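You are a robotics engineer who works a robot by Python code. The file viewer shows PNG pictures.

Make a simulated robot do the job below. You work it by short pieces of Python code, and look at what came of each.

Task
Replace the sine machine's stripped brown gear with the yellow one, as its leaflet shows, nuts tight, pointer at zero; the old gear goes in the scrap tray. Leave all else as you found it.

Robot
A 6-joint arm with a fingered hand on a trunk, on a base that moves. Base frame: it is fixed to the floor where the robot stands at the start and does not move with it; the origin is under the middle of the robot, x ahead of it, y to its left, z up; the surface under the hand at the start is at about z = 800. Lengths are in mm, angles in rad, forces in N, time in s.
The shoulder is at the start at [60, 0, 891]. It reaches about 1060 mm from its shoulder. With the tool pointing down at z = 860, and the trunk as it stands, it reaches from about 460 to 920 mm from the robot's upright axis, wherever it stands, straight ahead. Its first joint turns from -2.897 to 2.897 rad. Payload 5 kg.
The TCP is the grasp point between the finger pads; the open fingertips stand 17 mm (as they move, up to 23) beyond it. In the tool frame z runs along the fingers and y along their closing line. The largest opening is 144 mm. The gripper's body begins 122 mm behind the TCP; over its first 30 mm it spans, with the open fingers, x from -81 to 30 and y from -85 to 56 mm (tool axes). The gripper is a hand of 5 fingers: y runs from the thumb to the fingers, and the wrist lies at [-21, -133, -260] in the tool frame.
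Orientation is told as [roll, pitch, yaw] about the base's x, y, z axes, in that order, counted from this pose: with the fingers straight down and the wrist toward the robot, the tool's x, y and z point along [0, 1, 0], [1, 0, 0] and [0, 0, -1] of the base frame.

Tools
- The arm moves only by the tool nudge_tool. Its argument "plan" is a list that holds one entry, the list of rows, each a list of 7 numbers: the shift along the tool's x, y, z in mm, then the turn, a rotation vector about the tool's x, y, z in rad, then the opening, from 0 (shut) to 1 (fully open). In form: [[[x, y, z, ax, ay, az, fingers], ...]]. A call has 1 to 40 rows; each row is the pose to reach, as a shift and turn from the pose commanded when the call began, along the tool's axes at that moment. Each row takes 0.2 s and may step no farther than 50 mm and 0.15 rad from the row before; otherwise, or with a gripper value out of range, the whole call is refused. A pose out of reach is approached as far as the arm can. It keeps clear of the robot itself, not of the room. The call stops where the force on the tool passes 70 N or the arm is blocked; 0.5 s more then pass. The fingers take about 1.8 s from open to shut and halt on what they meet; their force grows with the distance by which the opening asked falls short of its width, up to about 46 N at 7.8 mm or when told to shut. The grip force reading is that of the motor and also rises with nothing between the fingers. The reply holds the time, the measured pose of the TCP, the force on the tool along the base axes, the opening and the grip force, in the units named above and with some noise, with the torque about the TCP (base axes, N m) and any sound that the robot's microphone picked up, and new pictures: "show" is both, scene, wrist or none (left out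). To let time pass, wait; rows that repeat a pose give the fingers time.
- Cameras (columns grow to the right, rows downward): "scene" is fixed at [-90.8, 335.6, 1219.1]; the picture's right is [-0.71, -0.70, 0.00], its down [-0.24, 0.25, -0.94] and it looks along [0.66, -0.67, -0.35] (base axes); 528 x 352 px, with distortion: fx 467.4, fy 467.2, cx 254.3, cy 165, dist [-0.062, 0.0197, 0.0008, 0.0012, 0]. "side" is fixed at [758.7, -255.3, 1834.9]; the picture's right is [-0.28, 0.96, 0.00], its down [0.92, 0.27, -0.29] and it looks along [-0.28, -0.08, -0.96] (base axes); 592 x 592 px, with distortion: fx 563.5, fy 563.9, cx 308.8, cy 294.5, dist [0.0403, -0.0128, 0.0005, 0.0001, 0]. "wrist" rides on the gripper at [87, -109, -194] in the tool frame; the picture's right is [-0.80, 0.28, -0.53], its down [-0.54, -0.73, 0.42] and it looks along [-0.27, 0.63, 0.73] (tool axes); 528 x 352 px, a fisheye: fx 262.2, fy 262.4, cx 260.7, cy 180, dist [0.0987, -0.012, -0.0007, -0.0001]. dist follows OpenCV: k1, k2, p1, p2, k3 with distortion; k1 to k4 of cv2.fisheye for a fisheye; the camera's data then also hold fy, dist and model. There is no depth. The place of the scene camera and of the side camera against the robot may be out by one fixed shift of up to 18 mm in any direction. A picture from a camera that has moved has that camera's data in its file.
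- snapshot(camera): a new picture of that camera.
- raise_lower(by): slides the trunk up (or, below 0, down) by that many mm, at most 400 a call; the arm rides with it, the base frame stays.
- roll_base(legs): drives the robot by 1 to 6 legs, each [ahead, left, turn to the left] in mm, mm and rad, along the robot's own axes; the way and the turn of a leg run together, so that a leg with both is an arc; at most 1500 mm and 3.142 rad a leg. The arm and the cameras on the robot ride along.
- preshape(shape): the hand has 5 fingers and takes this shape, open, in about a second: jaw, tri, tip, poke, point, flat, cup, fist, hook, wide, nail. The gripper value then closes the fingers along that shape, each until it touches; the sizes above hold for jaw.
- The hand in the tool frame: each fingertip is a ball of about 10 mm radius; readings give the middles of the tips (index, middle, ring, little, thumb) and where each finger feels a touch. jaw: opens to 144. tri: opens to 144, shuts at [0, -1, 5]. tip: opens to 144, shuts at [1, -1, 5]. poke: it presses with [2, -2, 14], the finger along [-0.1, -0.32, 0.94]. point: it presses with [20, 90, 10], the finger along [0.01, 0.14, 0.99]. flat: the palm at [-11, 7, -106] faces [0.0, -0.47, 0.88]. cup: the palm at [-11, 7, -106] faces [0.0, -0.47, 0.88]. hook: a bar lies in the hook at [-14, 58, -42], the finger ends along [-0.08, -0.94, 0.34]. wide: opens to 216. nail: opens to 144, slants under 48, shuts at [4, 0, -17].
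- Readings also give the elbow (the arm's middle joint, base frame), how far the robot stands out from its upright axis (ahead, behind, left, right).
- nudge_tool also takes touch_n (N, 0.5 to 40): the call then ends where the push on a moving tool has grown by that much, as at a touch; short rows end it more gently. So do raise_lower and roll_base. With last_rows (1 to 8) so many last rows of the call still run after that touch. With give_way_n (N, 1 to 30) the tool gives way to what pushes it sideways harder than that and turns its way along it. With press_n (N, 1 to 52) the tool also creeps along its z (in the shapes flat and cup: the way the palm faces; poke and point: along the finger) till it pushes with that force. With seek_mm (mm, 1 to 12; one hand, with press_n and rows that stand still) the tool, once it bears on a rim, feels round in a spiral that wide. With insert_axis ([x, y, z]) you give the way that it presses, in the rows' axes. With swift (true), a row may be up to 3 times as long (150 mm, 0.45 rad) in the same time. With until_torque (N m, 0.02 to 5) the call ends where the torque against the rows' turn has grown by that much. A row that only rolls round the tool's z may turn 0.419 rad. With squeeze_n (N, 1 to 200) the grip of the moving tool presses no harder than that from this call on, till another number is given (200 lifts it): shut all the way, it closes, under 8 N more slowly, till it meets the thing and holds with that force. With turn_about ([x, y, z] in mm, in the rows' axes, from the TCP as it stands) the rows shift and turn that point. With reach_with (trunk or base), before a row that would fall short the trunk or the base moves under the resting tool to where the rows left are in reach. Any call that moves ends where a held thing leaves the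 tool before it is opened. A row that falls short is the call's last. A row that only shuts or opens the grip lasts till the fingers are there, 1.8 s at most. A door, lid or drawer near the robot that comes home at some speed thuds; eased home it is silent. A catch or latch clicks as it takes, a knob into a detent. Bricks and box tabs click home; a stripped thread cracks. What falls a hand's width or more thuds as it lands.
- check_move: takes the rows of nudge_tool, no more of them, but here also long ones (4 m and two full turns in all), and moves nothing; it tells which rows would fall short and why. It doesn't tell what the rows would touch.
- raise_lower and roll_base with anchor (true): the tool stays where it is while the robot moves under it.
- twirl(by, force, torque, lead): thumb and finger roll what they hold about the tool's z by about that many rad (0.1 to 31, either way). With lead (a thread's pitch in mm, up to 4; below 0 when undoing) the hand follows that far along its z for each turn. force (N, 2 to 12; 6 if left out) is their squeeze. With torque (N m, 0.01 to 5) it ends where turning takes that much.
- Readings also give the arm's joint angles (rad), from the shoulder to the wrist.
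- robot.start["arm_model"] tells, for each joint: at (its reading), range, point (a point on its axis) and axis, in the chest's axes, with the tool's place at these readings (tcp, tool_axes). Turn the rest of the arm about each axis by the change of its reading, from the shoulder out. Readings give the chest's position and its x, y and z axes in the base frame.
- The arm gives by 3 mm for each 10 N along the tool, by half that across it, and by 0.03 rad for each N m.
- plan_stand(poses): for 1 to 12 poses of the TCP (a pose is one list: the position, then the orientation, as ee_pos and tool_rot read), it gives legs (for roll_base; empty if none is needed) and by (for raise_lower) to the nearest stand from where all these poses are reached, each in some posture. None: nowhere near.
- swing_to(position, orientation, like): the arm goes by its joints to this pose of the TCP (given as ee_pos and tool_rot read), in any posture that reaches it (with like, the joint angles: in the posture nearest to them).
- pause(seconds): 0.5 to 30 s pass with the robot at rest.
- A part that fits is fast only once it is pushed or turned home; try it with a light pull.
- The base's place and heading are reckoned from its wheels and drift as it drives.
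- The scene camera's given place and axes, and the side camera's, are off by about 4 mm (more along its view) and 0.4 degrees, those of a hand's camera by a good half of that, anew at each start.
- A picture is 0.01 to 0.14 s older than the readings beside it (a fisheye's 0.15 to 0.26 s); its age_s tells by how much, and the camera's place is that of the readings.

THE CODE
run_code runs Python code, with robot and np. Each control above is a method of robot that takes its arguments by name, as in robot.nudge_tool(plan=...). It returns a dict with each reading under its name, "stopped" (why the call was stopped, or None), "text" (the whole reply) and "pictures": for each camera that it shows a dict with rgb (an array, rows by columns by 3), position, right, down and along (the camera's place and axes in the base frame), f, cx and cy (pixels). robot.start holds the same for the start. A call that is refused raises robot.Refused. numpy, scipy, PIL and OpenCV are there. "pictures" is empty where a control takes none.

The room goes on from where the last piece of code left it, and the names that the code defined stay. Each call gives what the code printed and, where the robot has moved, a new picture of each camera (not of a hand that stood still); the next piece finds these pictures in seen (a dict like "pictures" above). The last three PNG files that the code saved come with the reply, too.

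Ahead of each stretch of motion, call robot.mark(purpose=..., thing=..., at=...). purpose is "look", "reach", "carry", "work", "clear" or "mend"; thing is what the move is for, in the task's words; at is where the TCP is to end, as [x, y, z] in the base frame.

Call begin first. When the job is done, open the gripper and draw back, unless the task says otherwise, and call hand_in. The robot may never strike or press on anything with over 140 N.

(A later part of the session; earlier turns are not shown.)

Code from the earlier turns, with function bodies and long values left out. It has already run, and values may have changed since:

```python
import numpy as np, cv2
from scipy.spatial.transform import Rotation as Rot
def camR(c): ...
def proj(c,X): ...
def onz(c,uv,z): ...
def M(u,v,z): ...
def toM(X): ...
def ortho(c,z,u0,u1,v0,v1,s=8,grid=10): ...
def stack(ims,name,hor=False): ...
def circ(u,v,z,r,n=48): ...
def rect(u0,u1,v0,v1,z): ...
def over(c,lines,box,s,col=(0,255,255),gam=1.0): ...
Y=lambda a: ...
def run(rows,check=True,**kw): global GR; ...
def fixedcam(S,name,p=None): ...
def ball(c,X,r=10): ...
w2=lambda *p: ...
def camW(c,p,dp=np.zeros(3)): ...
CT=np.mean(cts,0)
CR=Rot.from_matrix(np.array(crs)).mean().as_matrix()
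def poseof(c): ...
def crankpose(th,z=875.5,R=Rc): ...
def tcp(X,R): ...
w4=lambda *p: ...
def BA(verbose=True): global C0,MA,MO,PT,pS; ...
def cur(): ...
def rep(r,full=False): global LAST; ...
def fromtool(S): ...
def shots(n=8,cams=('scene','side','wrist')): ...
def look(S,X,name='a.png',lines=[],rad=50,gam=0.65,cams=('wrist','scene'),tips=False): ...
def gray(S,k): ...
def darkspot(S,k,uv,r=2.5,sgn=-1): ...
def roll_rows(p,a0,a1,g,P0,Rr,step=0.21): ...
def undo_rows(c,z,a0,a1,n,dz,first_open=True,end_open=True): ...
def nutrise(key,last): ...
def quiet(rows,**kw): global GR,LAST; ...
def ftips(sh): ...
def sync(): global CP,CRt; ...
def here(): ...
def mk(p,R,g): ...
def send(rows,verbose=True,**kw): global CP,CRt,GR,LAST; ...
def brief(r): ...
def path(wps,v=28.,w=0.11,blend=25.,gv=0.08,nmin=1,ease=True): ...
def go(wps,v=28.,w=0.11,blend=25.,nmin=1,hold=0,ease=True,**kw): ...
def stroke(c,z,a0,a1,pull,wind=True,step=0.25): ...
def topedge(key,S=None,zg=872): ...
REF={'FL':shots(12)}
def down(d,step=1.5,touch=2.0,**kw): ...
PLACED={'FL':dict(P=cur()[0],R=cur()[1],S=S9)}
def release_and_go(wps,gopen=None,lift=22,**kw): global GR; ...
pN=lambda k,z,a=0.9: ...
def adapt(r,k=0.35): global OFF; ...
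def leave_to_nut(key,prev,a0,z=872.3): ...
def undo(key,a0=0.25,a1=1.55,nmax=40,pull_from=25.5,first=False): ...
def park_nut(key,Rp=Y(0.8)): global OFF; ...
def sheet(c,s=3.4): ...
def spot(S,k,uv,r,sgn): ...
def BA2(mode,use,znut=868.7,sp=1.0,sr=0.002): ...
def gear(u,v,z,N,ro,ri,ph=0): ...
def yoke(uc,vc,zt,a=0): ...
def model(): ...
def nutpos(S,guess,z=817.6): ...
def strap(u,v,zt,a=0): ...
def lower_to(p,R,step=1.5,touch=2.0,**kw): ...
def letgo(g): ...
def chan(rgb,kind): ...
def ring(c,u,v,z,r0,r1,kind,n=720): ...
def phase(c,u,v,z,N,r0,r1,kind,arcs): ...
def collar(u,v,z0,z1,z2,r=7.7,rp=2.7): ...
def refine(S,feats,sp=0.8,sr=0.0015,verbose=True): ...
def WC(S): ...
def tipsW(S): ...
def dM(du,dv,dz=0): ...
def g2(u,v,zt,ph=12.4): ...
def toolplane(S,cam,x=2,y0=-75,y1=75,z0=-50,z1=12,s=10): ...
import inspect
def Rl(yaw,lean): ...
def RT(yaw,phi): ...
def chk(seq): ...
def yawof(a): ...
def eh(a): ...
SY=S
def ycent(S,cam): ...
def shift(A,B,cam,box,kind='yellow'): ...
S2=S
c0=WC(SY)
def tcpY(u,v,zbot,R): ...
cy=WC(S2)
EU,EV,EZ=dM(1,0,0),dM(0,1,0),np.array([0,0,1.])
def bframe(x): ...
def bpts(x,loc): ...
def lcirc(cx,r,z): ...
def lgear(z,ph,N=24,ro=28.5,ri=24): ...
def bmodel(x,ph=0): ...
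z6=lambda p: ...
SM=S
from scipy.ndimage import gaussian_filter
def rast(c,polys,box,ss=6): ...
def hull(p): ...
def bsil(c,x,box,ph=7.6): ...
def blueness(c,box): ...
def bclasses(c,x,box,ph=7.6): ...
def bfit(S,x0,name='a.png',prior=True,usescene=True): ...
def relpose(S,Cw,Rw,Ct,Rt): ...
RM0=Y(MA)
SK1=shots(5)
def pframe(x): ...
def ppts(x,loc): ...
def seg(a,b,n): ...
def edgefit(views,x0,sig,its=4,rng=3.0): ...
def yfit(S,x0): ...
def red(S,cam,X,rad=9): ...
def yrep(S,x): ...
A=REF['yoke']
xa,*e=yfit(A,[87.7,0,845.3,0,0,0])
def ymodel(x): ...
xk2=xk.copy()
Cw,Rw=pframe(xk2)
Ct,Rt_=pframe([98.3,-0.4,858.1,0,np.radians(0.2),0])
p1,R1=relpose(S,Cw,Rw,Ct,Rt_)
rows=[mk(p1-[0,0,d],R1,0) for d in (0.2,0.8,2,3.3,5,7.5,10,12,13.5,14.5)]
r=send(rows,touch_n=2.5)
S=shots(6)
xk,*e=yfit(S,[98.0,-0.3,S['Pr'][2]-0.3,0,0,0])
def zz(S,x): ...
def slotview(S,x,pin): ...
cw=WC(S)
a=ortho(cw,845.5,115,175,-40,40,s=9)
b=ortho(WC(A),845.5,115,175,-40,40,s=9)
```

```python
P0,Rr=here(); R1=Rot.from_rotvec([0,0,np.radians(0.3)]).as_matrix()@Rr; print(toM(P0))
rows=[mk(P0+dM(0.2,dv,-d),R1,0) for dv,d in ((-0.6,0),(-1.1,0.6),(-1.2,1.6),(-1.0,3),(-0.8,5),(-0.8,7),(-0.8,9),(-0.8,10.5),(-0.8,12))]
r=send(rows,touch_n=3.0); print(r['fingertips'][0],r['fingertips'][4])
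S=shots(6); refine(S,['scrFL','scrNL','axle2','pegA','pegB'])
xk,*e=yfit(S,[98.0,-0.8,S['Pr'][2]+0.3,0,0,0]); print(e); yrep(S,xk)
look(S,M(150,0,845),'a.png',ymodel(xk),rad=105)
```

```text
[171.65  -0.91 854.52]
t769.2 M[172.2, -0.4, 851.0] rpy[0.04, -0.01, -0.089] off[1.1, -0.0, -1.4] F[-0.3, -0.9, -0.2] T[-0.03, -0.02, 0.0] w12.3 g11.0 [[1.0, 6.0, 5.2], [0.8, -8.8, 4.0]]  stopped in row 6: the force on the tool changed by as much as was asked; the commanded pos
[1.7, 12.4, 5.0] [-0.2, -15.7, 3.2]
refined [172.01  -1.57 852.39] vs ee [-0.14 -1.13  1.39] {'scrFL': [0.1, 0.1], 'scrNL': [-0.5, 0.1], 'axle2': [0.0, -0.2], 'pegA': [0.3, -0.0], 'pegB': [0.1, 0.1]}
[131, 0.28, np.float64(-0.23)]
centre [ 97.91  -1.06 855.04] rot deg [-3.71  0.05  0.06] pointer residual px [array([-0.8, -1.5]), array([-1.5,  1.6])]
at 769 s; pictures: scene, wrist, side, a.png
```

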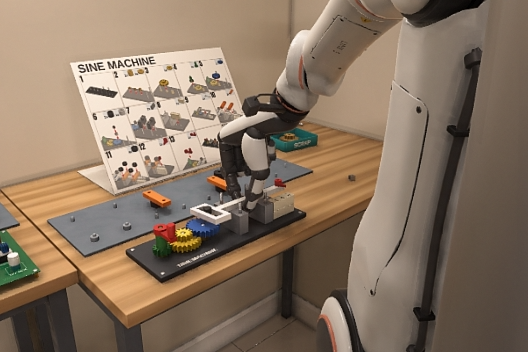

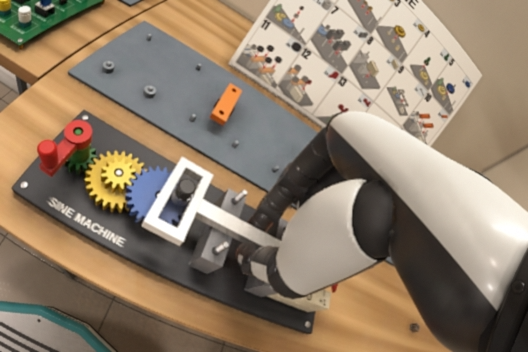

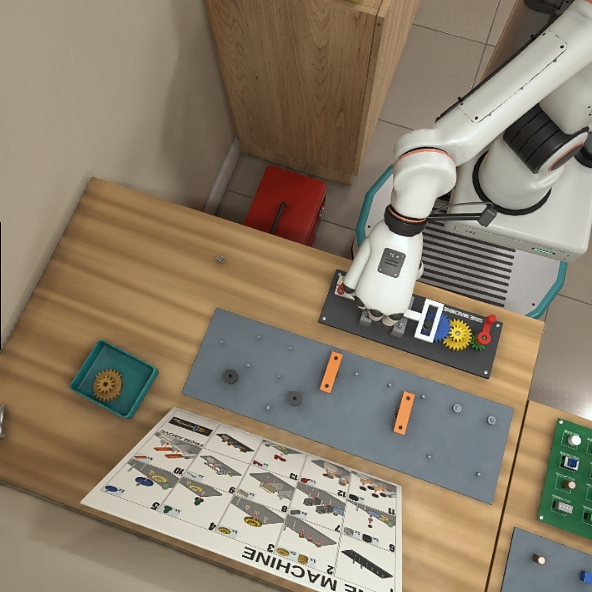

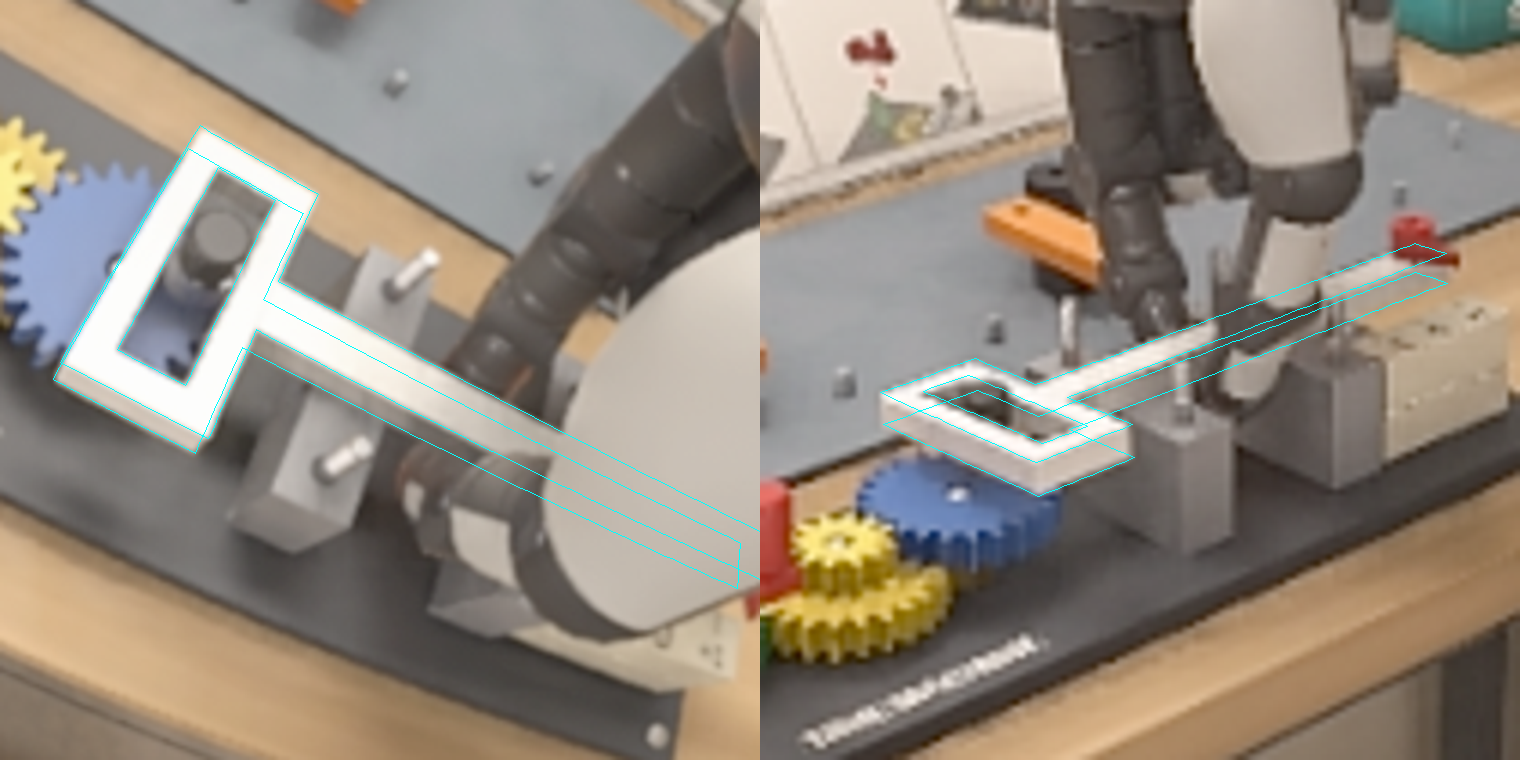

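```python
cw=WC(S); a=ortho(cw,845.5,125,165,-25,25,s=13,grid=5); b=ortho(WC(A),845.5,125,165,-25,25,s=13,grid=5)
cs=fixedcam(S,'side'); 
# the empty guides, seen from above while the hand was at the tray / mat
E1=SY; ce=fixedcam(SK1,'side'); d_=ortho(ce,845.5,125,220,-40,40,s=9,grid=5)
stack([a,b],'a.png',True); 
cc=fixedcam(S,'scene'); uv=proj(cc,M(190,0,848))[0]; bx=(int(uv[0])-26,int(uv[1])-26,int(uv[0])+26,int(uv[1])+26)
Lg=[rect(203,v0,845.5,20,28.1) for v0 in (-22.3,20.9)] if True else []
try: stack([over(cc,[],bx,14,gam=0.7),over(fixedcam(A,'scene'),[],bx,14,gam=0.7)],'b.png',True)
except Exception as e: print(e)
d_.save('c.png')
```

```text
at 769 s; pictures: a.png, b.png, c.png
```

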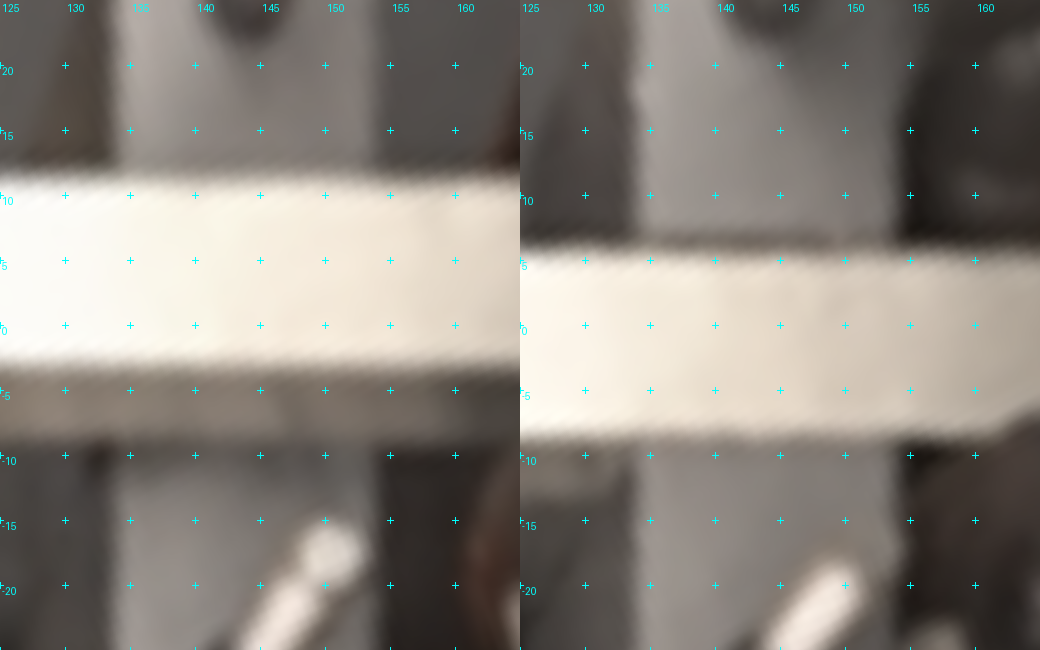

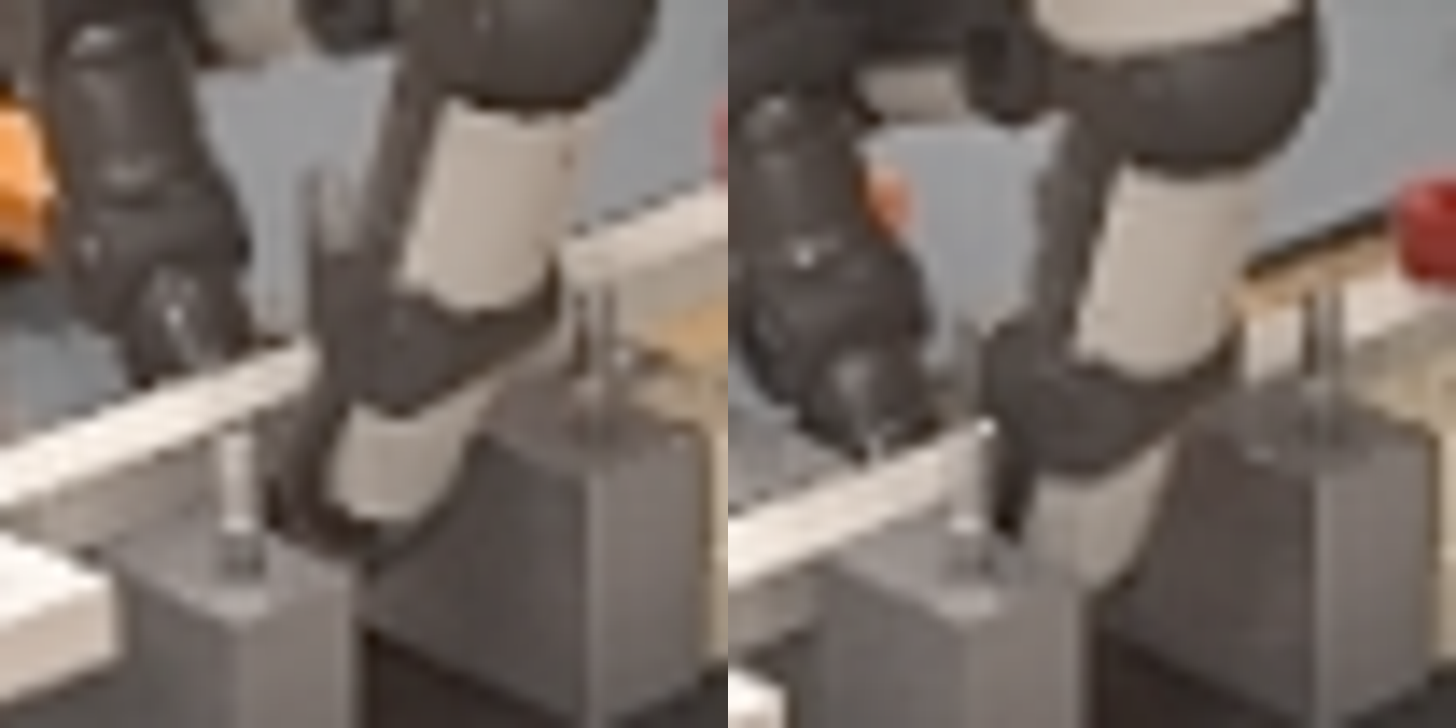

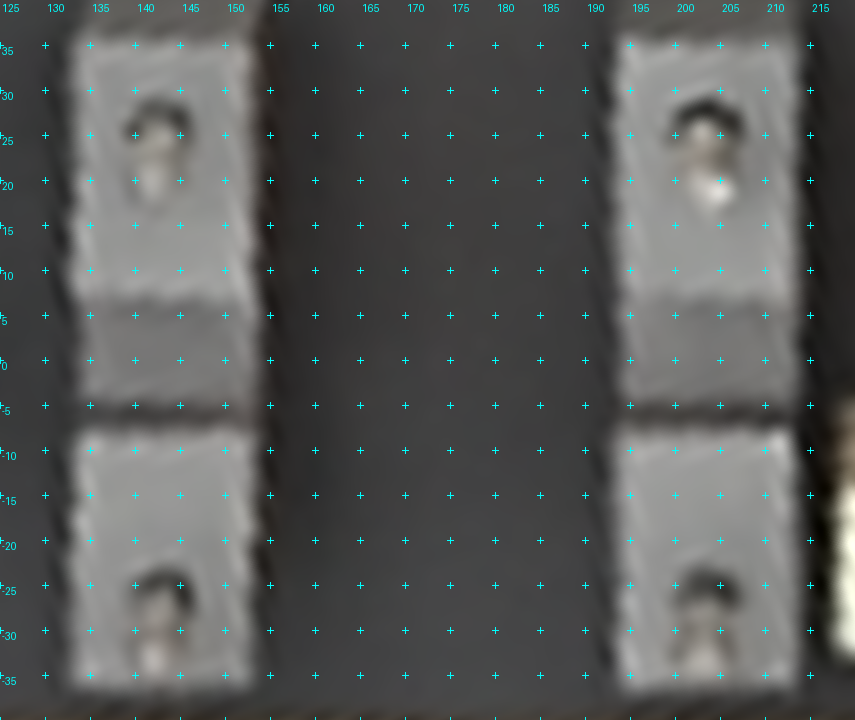

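```python
def edgeres(c_,g,x,a,b,n,nr,rng=2.5):
    Pl=seg(np.array(a,float),np.array(b,float),n); U=proj(c_,ppts(x,Pl)); Nn=proj(c_,ppts(x,Pl+np.array(nr)))-U; s=np.arange(-5,5.01,0.1); acc=0
    for u,nn in zip(U,Nn):
        q=(u+s[:,None]*nn).astype(np.float32); acc=acc+cv2.remap(g,q[:,:1],q[:,1:],cv2.INTER_CUBIC).ravel()
    gr=-np.gradient(gaussian_filter(acc,3)); return round(float(s[gr.argmax()]),2)
for nm,SS,x in (('ref',A,xa),('now',S,xk)):
    cs=fixedcam(SS,'side'); g=chan(SS['side']['rgb'],'gray'); cc=fixedcam(SS,'scene'); g2_=chan(SS['scene']['rgb'],'gray'); cw=WC(SS); g3=chan(SS['wrist']['rgb'],'gray')
    print(nm,'side end far edge',edgeres(cs,g,x,(145,7.2,-10),(170,7.2,-10),14,(0,1,0)),'side rod root',edgeres(cs,g,x,(21,7.2,-10),(33,7.2,-10),8,(0,1,0)),edgeres(cs,g,x,(21,-7.2,0),(33,-7.2,0),8,(0,-1,0)),
      '| wrist far edge',[edgeres(cw,g3,x,(a,7.2,0),(a+12,7.2,0),8,(0,1,0)) for a in (20,34,48,62,76)],'near top',[edgeres(cw,g3,x,(a,-7.2,0),(a+12,-7.2,0),8,(0,-1,0)) for a in (20,34,48)],
      '| scene top far edge',[edgeres(cc,g2_,x,(a,7.2,0),(a+20,7.2,0),8,(0,0,1)) for a in (22,135)])
stack(zz(S,xk),'b.png',True)
```

```text
ref side end far edge -0.4 side rod root -2.7 -0.7 | wrist far edge [0.1, -0.1, -0.4, -0.2, -0.2] near top [-0.1, -0.1, -0.3] | scene top far edge [-0.3, 4.5]
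now side end far edge -0.9 side rod root -1.4 -0.4 | wrist far edge [-0.1, -0.3, -0.4, -0.3, -0.3] near top [-0.1, -0.1, -0.0] | scene top far edge [-0.2, -0.6]
at 769 s; pictures: b.png
```

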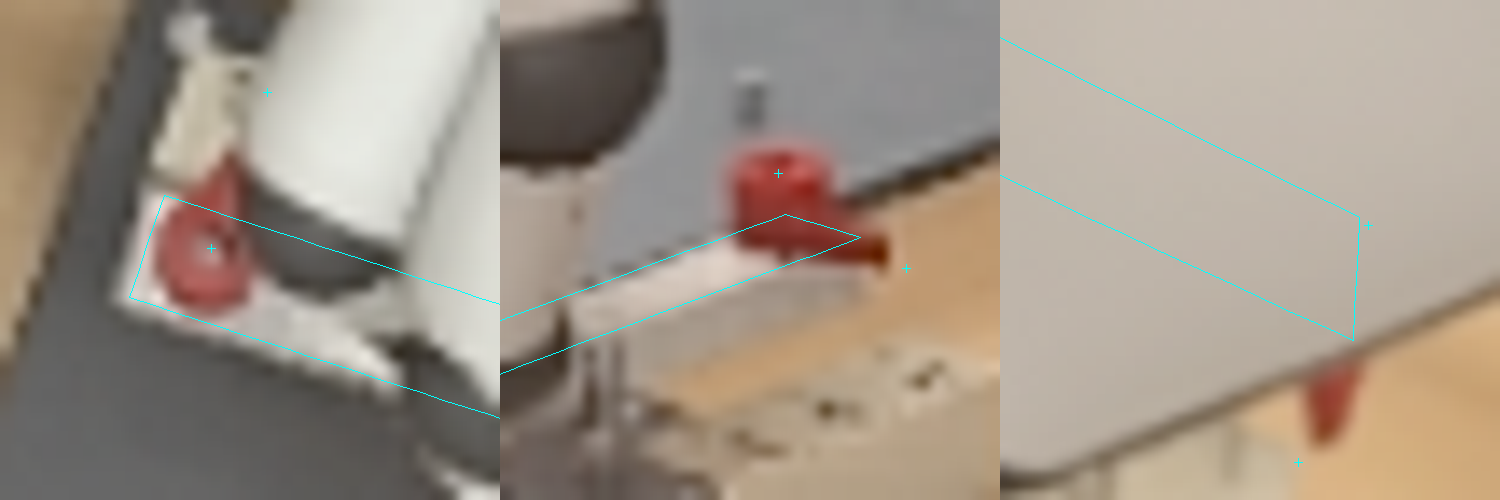

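```python
P0,Rr=here(); print(toM(P0))
piv=ppts(xk,[74,0,-10])[0]+(P0-S['Pr'])
dR=Rot.from_rotvec(EU*np.radians(3.0)+EZ*np.radians(0.15))
def st(f,dv,d):
    Rf=Rot.from_rotvec(dR.as_rotvec()*f).as_matrix(); return mk(piv+Rf@(P0-piv)+dM(0,dv,-d),Rf@Rr,0)
rows=[st(.5,0.2,0),st(1,0.5,0.4),st(1,0.8,0.8),st(1,1.1,1.0),st(1,1.3,1.3),st(1,1.1,2.2),st(1,1.0,3.5),st(1,1.0,5.5),st(1,1.0,7.5),st(1,1.0,9.3),st(1,1.0,10.5)]
r=send(rows,touch_n=2.6); print(r['fingertips'][0],r['fingertips'][4])
S=shots(6); refine(S,['scrFL','scrNL','axle2','pegA','pegB'])
xk,*e=yfit(S,[98.0,-0.8,S['Pr'][2]+2.8,0,0,0]); print(e); yrep(S,xk)
look(S,M(150,0,845),'a.png',ymodel(xk),rad=105)
```

```text
[171.66  -1.62 852.55]
t771.7 M[172.8, -0.6, 842.8] rpy[0.036, -0.06, -0.088] off[0.2, -0.6, 0.9] F[0.0, -0.5, 0.5] T[0.0, 0.02, -0.01] w12.3 g10.8 [[1.6, 5.8, 4.6], [1.1, -7.3, 3.6]]  
[1.7, 12.4, 5.0] [-0.2, -15.7, 3.2]
refined [172.27  -1.46 843.1 ] vs ee [-0.49 -0.85  0.3 ] {'scrFL': [-0.6, 1.1], 'scrNL': [-0.1, -0.0], 'axle2': [0.1, -0.3], 'pegA': [0.3, -0.2], 'pegB': [0.3, 0.0]}
[124, 0.31, np.float64(-0.24)]
centre [ 98.13  -1.17 845.49] rot deg [-0.22  0.28  0.09] pointer residual px [array([-0.3, -0.9]), array([-0.8,  0.8])]
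at 772 s; pictures: scene, wrist, side, a.png
```

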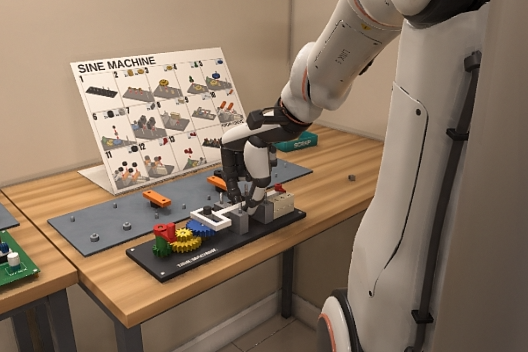

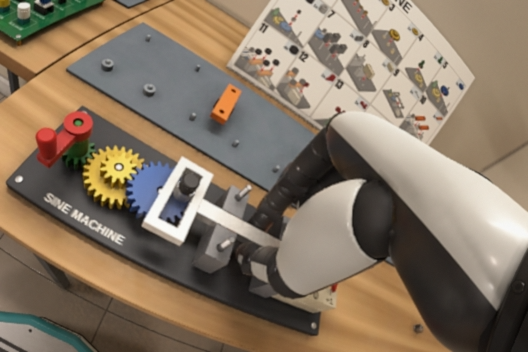

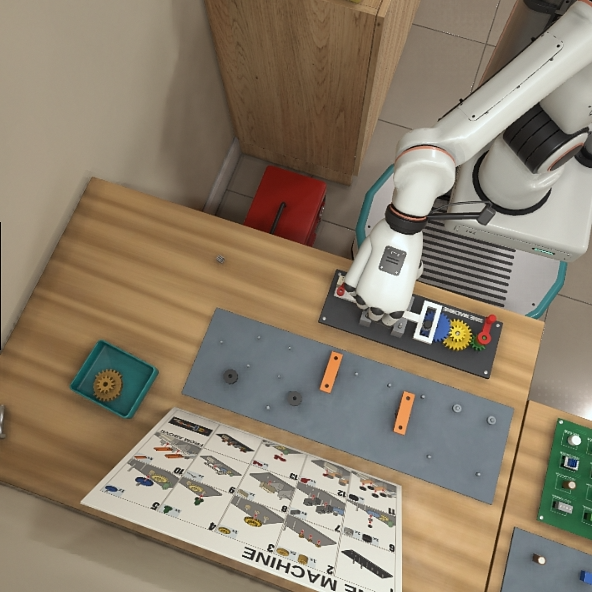

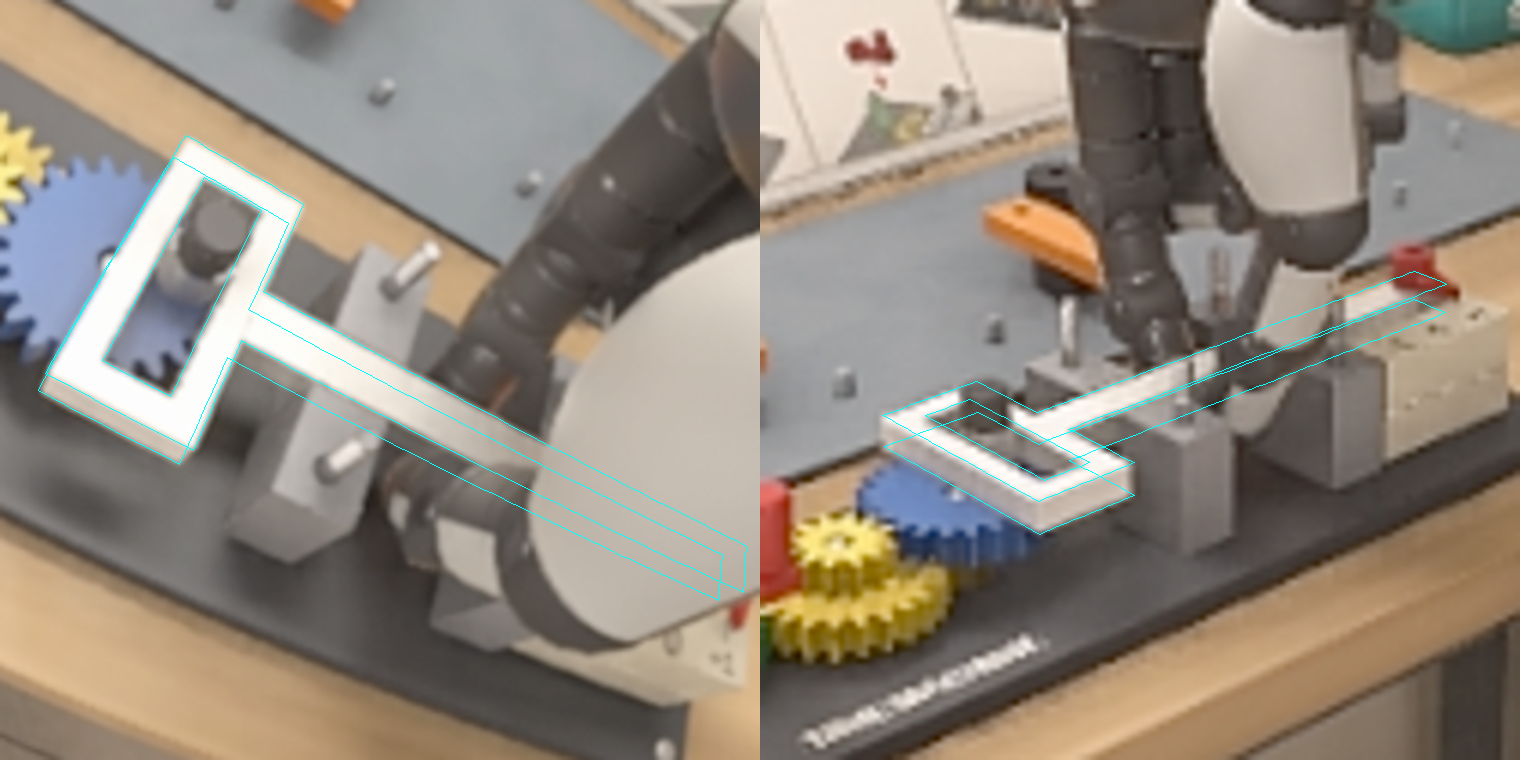

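```python
robot.mark(purpose='clear',thing='yoke',at=M(172,0,888).round(1).tolist())
r=letgo(0.2)
P0,Rr=here(); pS=M(233.8,140.0,830.2)
robot.mark(purpose='reach',thing='right strap',at=pS.round(1).tolist())
r=go([(P0+[0,0,26],Rr,0.2,13),(M(174,8,890),RM0,0.22,18),(M(222,115,885),RM0,0.56),(pS+[0,0,22],RM0,0.58,16)],v=30,hold=2,blend=18)
S=shots(6); refine(S,['scrFL','peg3','peg4','peg5','pegA','pegB','axle2'])
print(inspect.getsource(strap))
look(S,M(234,138,828),'a.png',strap(233.6,138.3,828.6),rad=70)
look(S,M(170,0,845),'b.png',ymodel(xk),rad=110,cams=('scene','side'))
```

```text
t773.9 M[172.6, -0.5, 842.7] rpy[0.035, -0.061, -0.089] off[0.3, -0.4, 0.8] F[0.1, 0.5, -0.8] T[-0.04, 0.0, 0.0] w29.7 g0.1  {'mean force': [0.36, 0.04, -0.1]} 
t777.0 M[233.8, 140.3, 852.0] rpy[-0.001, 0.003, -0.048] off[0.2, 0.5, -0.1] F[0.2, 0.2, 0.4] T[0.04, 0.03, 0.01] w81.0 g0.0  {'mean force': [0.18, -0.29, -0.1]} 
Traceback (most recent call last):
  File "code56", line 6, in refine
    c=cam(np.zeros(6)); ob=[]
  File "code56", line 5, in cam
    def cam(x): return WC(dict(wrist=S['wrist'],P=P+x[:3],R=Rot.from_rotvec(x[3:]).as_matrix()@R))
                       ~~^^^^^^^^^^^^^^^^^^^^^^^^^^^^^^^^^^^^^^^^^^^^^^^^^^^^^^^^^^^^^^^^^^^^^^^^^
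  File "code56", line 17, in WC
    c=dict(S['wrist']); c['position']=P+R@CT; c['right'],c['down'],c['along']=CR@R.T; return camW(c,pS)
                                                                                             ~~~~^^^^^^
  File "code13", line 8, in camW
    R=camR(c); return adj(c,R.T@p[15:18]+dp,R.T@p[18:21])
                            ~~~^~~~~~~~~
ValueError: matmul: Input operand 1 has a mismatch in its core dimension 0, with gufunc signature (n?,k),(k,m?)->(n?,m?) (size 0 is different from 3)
at 777 s; pictures: scene, wrist, side
```

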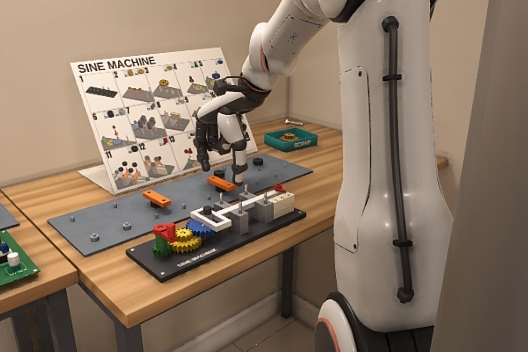

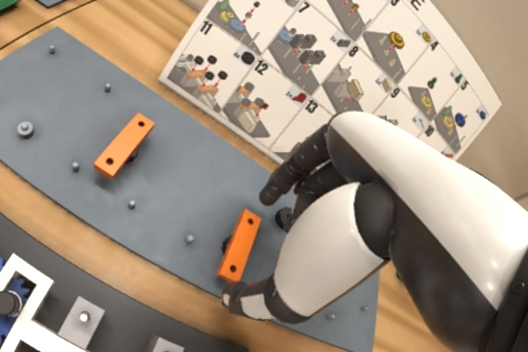

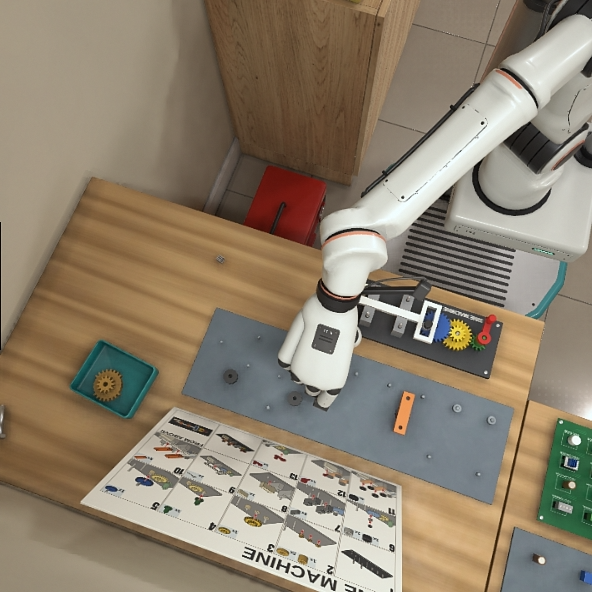

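```python
pStrap=pS.copy()
def undo_adj(raw,cal): return np.array(cal['position'])-np.array(raw['position']), Rot.from_matrix(camR(cal).T@camR(raw)).as_rotvec()
dpc,drc=undo_adj(S['scene'],cc); dps,drs=undo_adj(S['side'],cs)
raw=dict(SY['wrist']); raw['position']=SY['Pr']+SY['Rr']@CT; raw['right'],raw['down'],raw['along']=CR@SY['Rr'].T
dpw,drw=undo_adj(raw,c0); Rc=camR(raw)
pS=np.r_[0,0,0,dpc,drc,dps,drs,Rc@dpw,Rc@drw]; CAL=pS.copy(); np.save('/tmp/cal.npy',CAL); print(pS.round(4))
X=M(163,173,815)
print(proj(WC(SY),X)-proj(c0,X),proj(WC(S2),X)-proj(cy,X),proj(fixedcam(S,'scene'),X)-proj(cc,X),proj(fixedcam(S,'side'),X)-proj(cs,X))
refine(S,['scrFL','peg3','peg4','peg5','pegA','pegB','axle2'])
look(S,M(234,138,828),'a.png',strap(233.6,138.3,828.6),rad=70)
look(S,M(170,0,845),'b.png',ymodel(xk),rad=110,cams=('scene','side'))
```

```text
[  0.     0.     0.    -2.34   0.2  -13.94  -0.     0.     0.    -0.66   1.57 -10.03  -0.    -0.     0.    -0.31  -0.55   2.35  -0.     0.    -0.  ]
[[ 0. -0.]] [[-0. -0.]] [[-0. -0.]] [[0. 0.]]
refined [234.65 140.29 851.55] vs ee [ 0.83  0.03 -0.45] {'peg3': [0.8, 0.7], 'peg4': [-0.2, 0.2], 'peg5': [-0.1, -0.3], 'pegA': [-0.1, -0.2], 'pegB': [0.0, -0.1]}
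at 777 s; pictures: a.png, b.png
```

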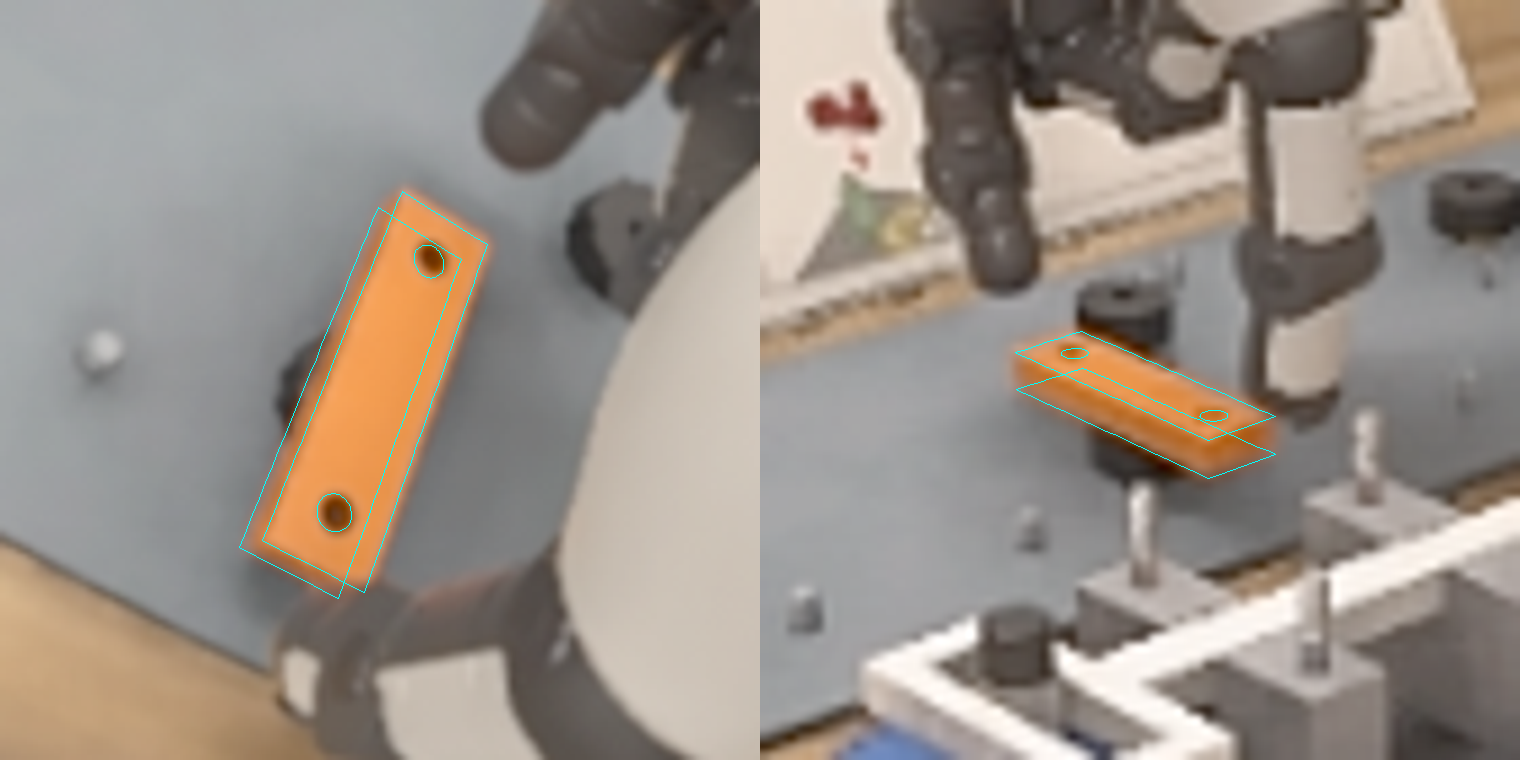

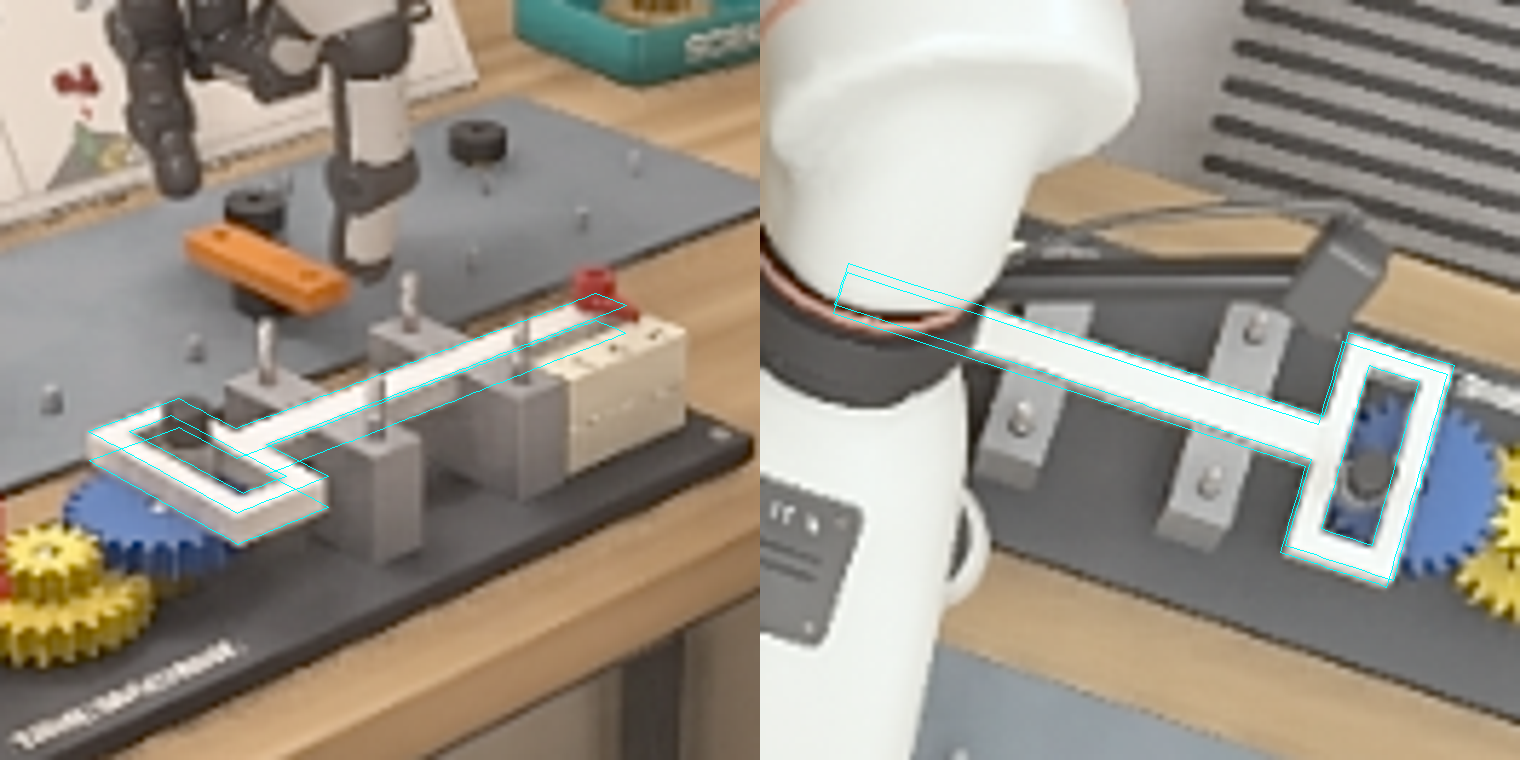

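```python
def holes(S,uc,vc,zt):
    c_=WC(S); o=[]
    for d_ in (25.75,-25.75):
        X=M(uc,vc+d_,zt); uv=proj(c_,X)[0]; q=spot(S,'wrist',uv,3.0*262/np.linalg.norm(X-c_['position']),-1); o.append(toM(np.ravel(onz(c_,q[0],zt))))
    return np.array(o)
def pickstrap(p):
    r=go([(p+[0,0,5],RM0,0.58,10)],v=10,verbose=False)
    r=send([mk(p+[0,0,d],RM0,0.58) for d in (3,1.2,0)],touch_n=2.0,verbose=False)
    P0,Rr=here(); r=send([mk(P0,Rr,0),mk(P0,Rr,0)],squeeze_n=10); print(r['fingertips'][0],r['fingertips'][4]); return r
print(holes(S,233.6,138.3,828.6).round(2))
r=pickstrap(M(233.4,140.2,830.2))
if r.get('touch') and r['touch'][0] and r['touch'][4] and 62<r['width']<68:
    robot.mark(purpose='carry',thing='right strap',at=M(203.4,1.3,856.7).round(1).tolist())
    P0,Rr=here(); pH=M(203.3,1.2,880.0)
    r=go([(P0+[0,0,20],Rr,0,9),(M(226,105,888),Rr,0,22),(M(205,10,892),Rr,0,24),(pH+[0,0,5],Rr,0,10),(pH,Rr,0,5)],v=25,hold=2,blend=14)
    S=shots(6); refine(S,['scrFL','scrNL','axle2','pegA','pegB','peg3','peg4'])
    zt=S['Pr'][2]-1.6; H=holes(S,203.3,-0.7,zt); print(H.round(2))
    look(S,M(203,0,868),'a.png',strap(H[:,0].mean(),H[:,1].mean(),zt)+[circ(203.3,s_*25.8-0.7,865.5,3) for s_ in (1,-1)],rad=70)
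```

```text
[[233.77 165.1  828.6 ]
 [233.76 112.76 828.6 ]]
t780.3 M[234.2, 140.2, 831.0] rpy[-0.001, 0.001, -0.048] off[-0.2, -0.3, 0.9] F[0.1, -0.1, -0.1] T[-0.02, 0.0, 0.03] w66.5 g10.4 [[-0.1, 36.2, 5.1], [0.2, -35.7, 3.7]] {'mean force': [0.01, 0.24, -0.04]} 
[-0.2, 43.0, 4.7] [0.0, -45.3, 4.1]
t783.5 M[203.5, 1.2, 880.1] rpy[-0.001, 0.001, -0.048] off[-0.1, 0.3, 0.2] F[0.4, 0.9, -0.9] T[0.01, 0.01, 0.01] w64.4 g10.2 [[-0.3, 35.6, 5.7], [0.1, -36.4, 3.6]] {'mean force': [-0.26, 0.2, 0.04]} 
refined [204.16   1.28 879.71] vs ee [ 0.65  0.11 -0.39] {'scrFL': [-0.0, 0.0], 'axle2': [0.1, -0.1], 'pegA': [-0.1, -0.3], 'pegB': [0.0, -0.2], 'peg3': [0.5, 0.4], 'peg4': [-0.4, 0.2]}
[[204.22  27.73 878.11]
 [204.85 -23.74 878.11]]
at 784 s; pictures: scene, wrist, side, a.png
```

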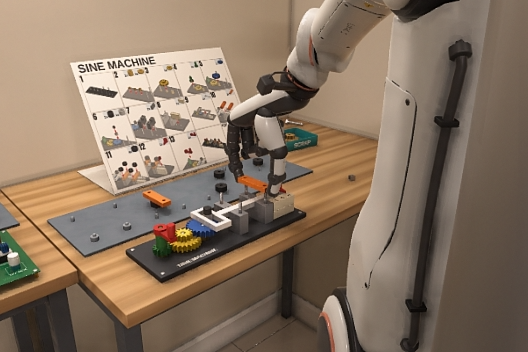

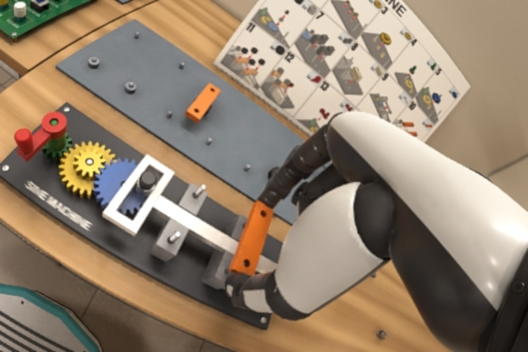

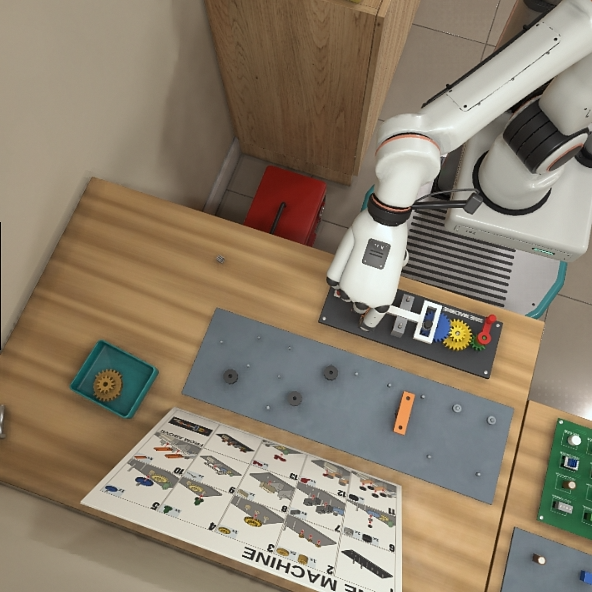

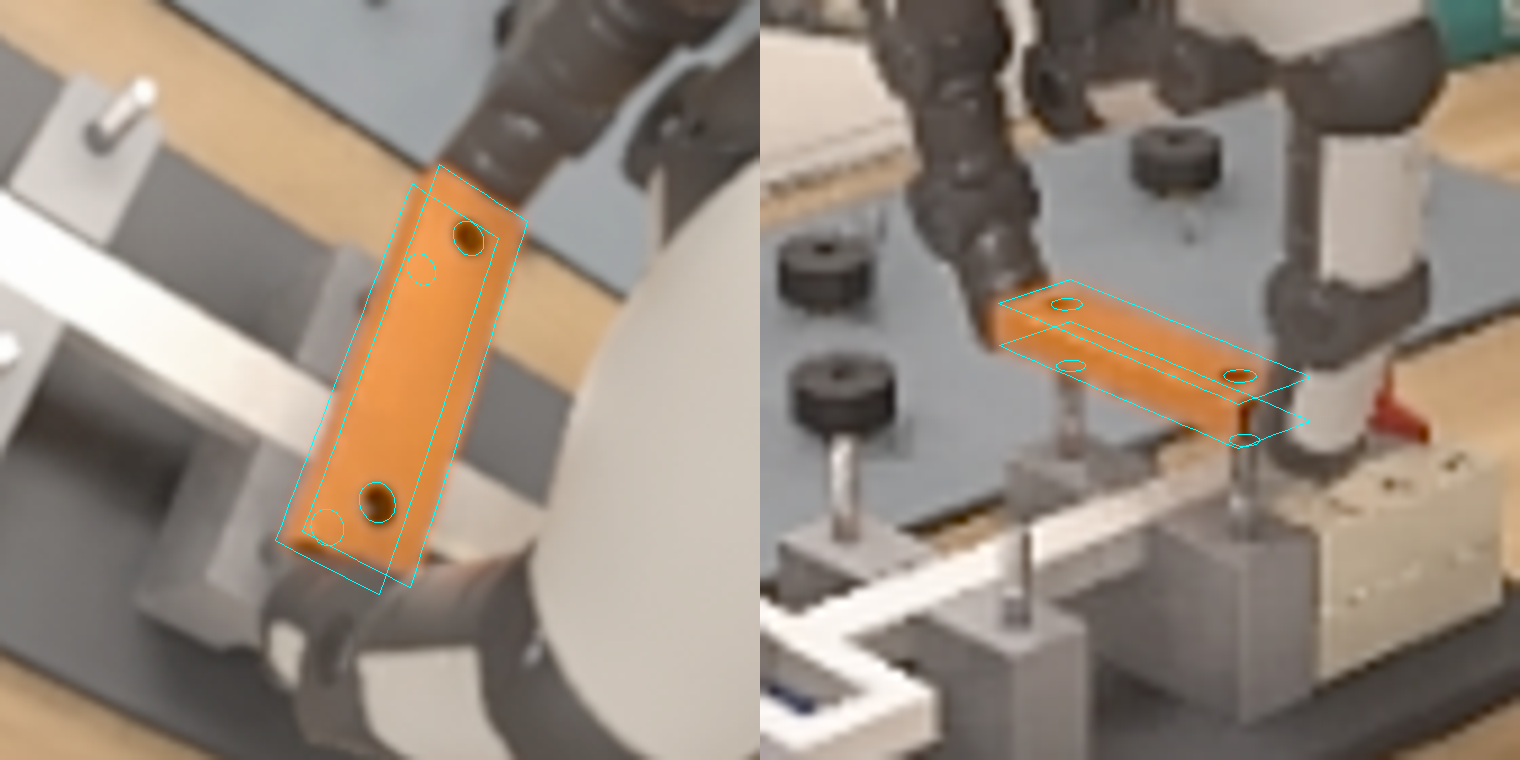

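```python
SE_w=[((10,-30,0),(10,33,0),16,(1,0,0)),((-8,35.7,0),(8,35.7,0),6,(0,1,0)),((-10,-33,-9.6),(-10,33,-9.6),16,(-1,0,0))]
SE_s=[((10,-25,0),(10,30,0),12,(1,0,0)),((-10,-33,-9.6),(-10,33,-9.6),12,(-1,0,0)),((-10,35.7,-8),(-10,35.7,-1),3,(0,1,0))]
def ochan(rgb): f=rgb.astype(np.float32); return 255*np.clip((f[...,0]-f[...,1]*1.0)/(f[...,0]+30),0,1)*1.3
def smodel(x): 
    o=[(-10,-35.7),(10,-35.7),(10,35.7),(-10,35.7),(-10,-35.7)]
    return [ppts(x,[(a,b,z) for a,b in o]) for z in (0,-9.6)]+[ppts(x,lcirc(0,3.2,0)+[0,d_,0]) for d_ in (25.75,-25.75)]
def studtops(S,uc):
    c_=WC(S); o=[]
    for d_ in (25.1,-26.5):
        X=M(uc,d_,865.5); uv=proj(c_,X)[0]; q=spot(S,'wrist',uv,2.0*262/np.linalg.norm(X-c_['position']),1); o.append(toM(np.ravel(onz(c_,q[0],865.5)))[:2].round(2).tolist() if q else None)
    return o
Rr_=REF['sR']; print(toM(Rr_.get('Pr',Rr_['P'])).round(2),'Pr' in Rr_)
if 'Pr' not in Rr_: refine(Rr_,['scrFL','scrNL','axle2','pegA','pegB','peg3','peg4'])
def sfit(S,x0): return edgefit([(WC(S),ochan(S['wrist']['rgb']),SE_w,1.0),(fixedcam(S,'scene'),ochan(S['scene']['rgb']),SE_s,1.0)],x0,np.array([3,2,1.0,.02,.04,.04]))
xs0,*e=sfit(Rr_,[203.3,-0.7,855.2,0,0,0]); print('ref',xs0[:3].round(2),np.degrees(xs0[3:]).round(1),e)
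xs1,*e=sfit(S,[204.5,1.5,878.1,0,0,0]); print('now',xs1[:3].round(2),np.degrees(xs1[3:]).round(1),e)
print('left studs now',studtops(S,143.3),'ref',studtops(Rr_,143.3),'right ref',studtops(Rr_,203.3))
look(S,M(203,0,868),'a.png',smodel(xs1),rad=55); look(Rr_,M(203,0,850),'b.png',smodel(xs0),rad=55)
```

```text
[203.68   1.97 856.6 ] False
refined [203.59   1.32 856.42] vs ee [-0.09 -0.65 -0.18] {'scrFL': [-0.1, -0.0], 'axle2': [0.2, -0.1], 'pegA': [0.1, -0.3], 'pegB': [0.2, -0.3], 'peg3': [0.1, 0.6], 'peg4': [-0.5, 0.3]}
ref [205.32   2.33 854.15] [0.2 0.8 0.9] [63, 0.51, np.float64(-0.03)]
now [205.13   4.75 877.65] [-0.5  0.9 -0.1] [65, 0.48, np.float64(0.13)]
left studs now [[143.98, 25.81], [143.8, -26.67]] ref [[144.02, 26.17], [143.84, -26.52]] right ref [[201.71, 22.47], None]
at 784 s; pictures: a.png, b.png
```

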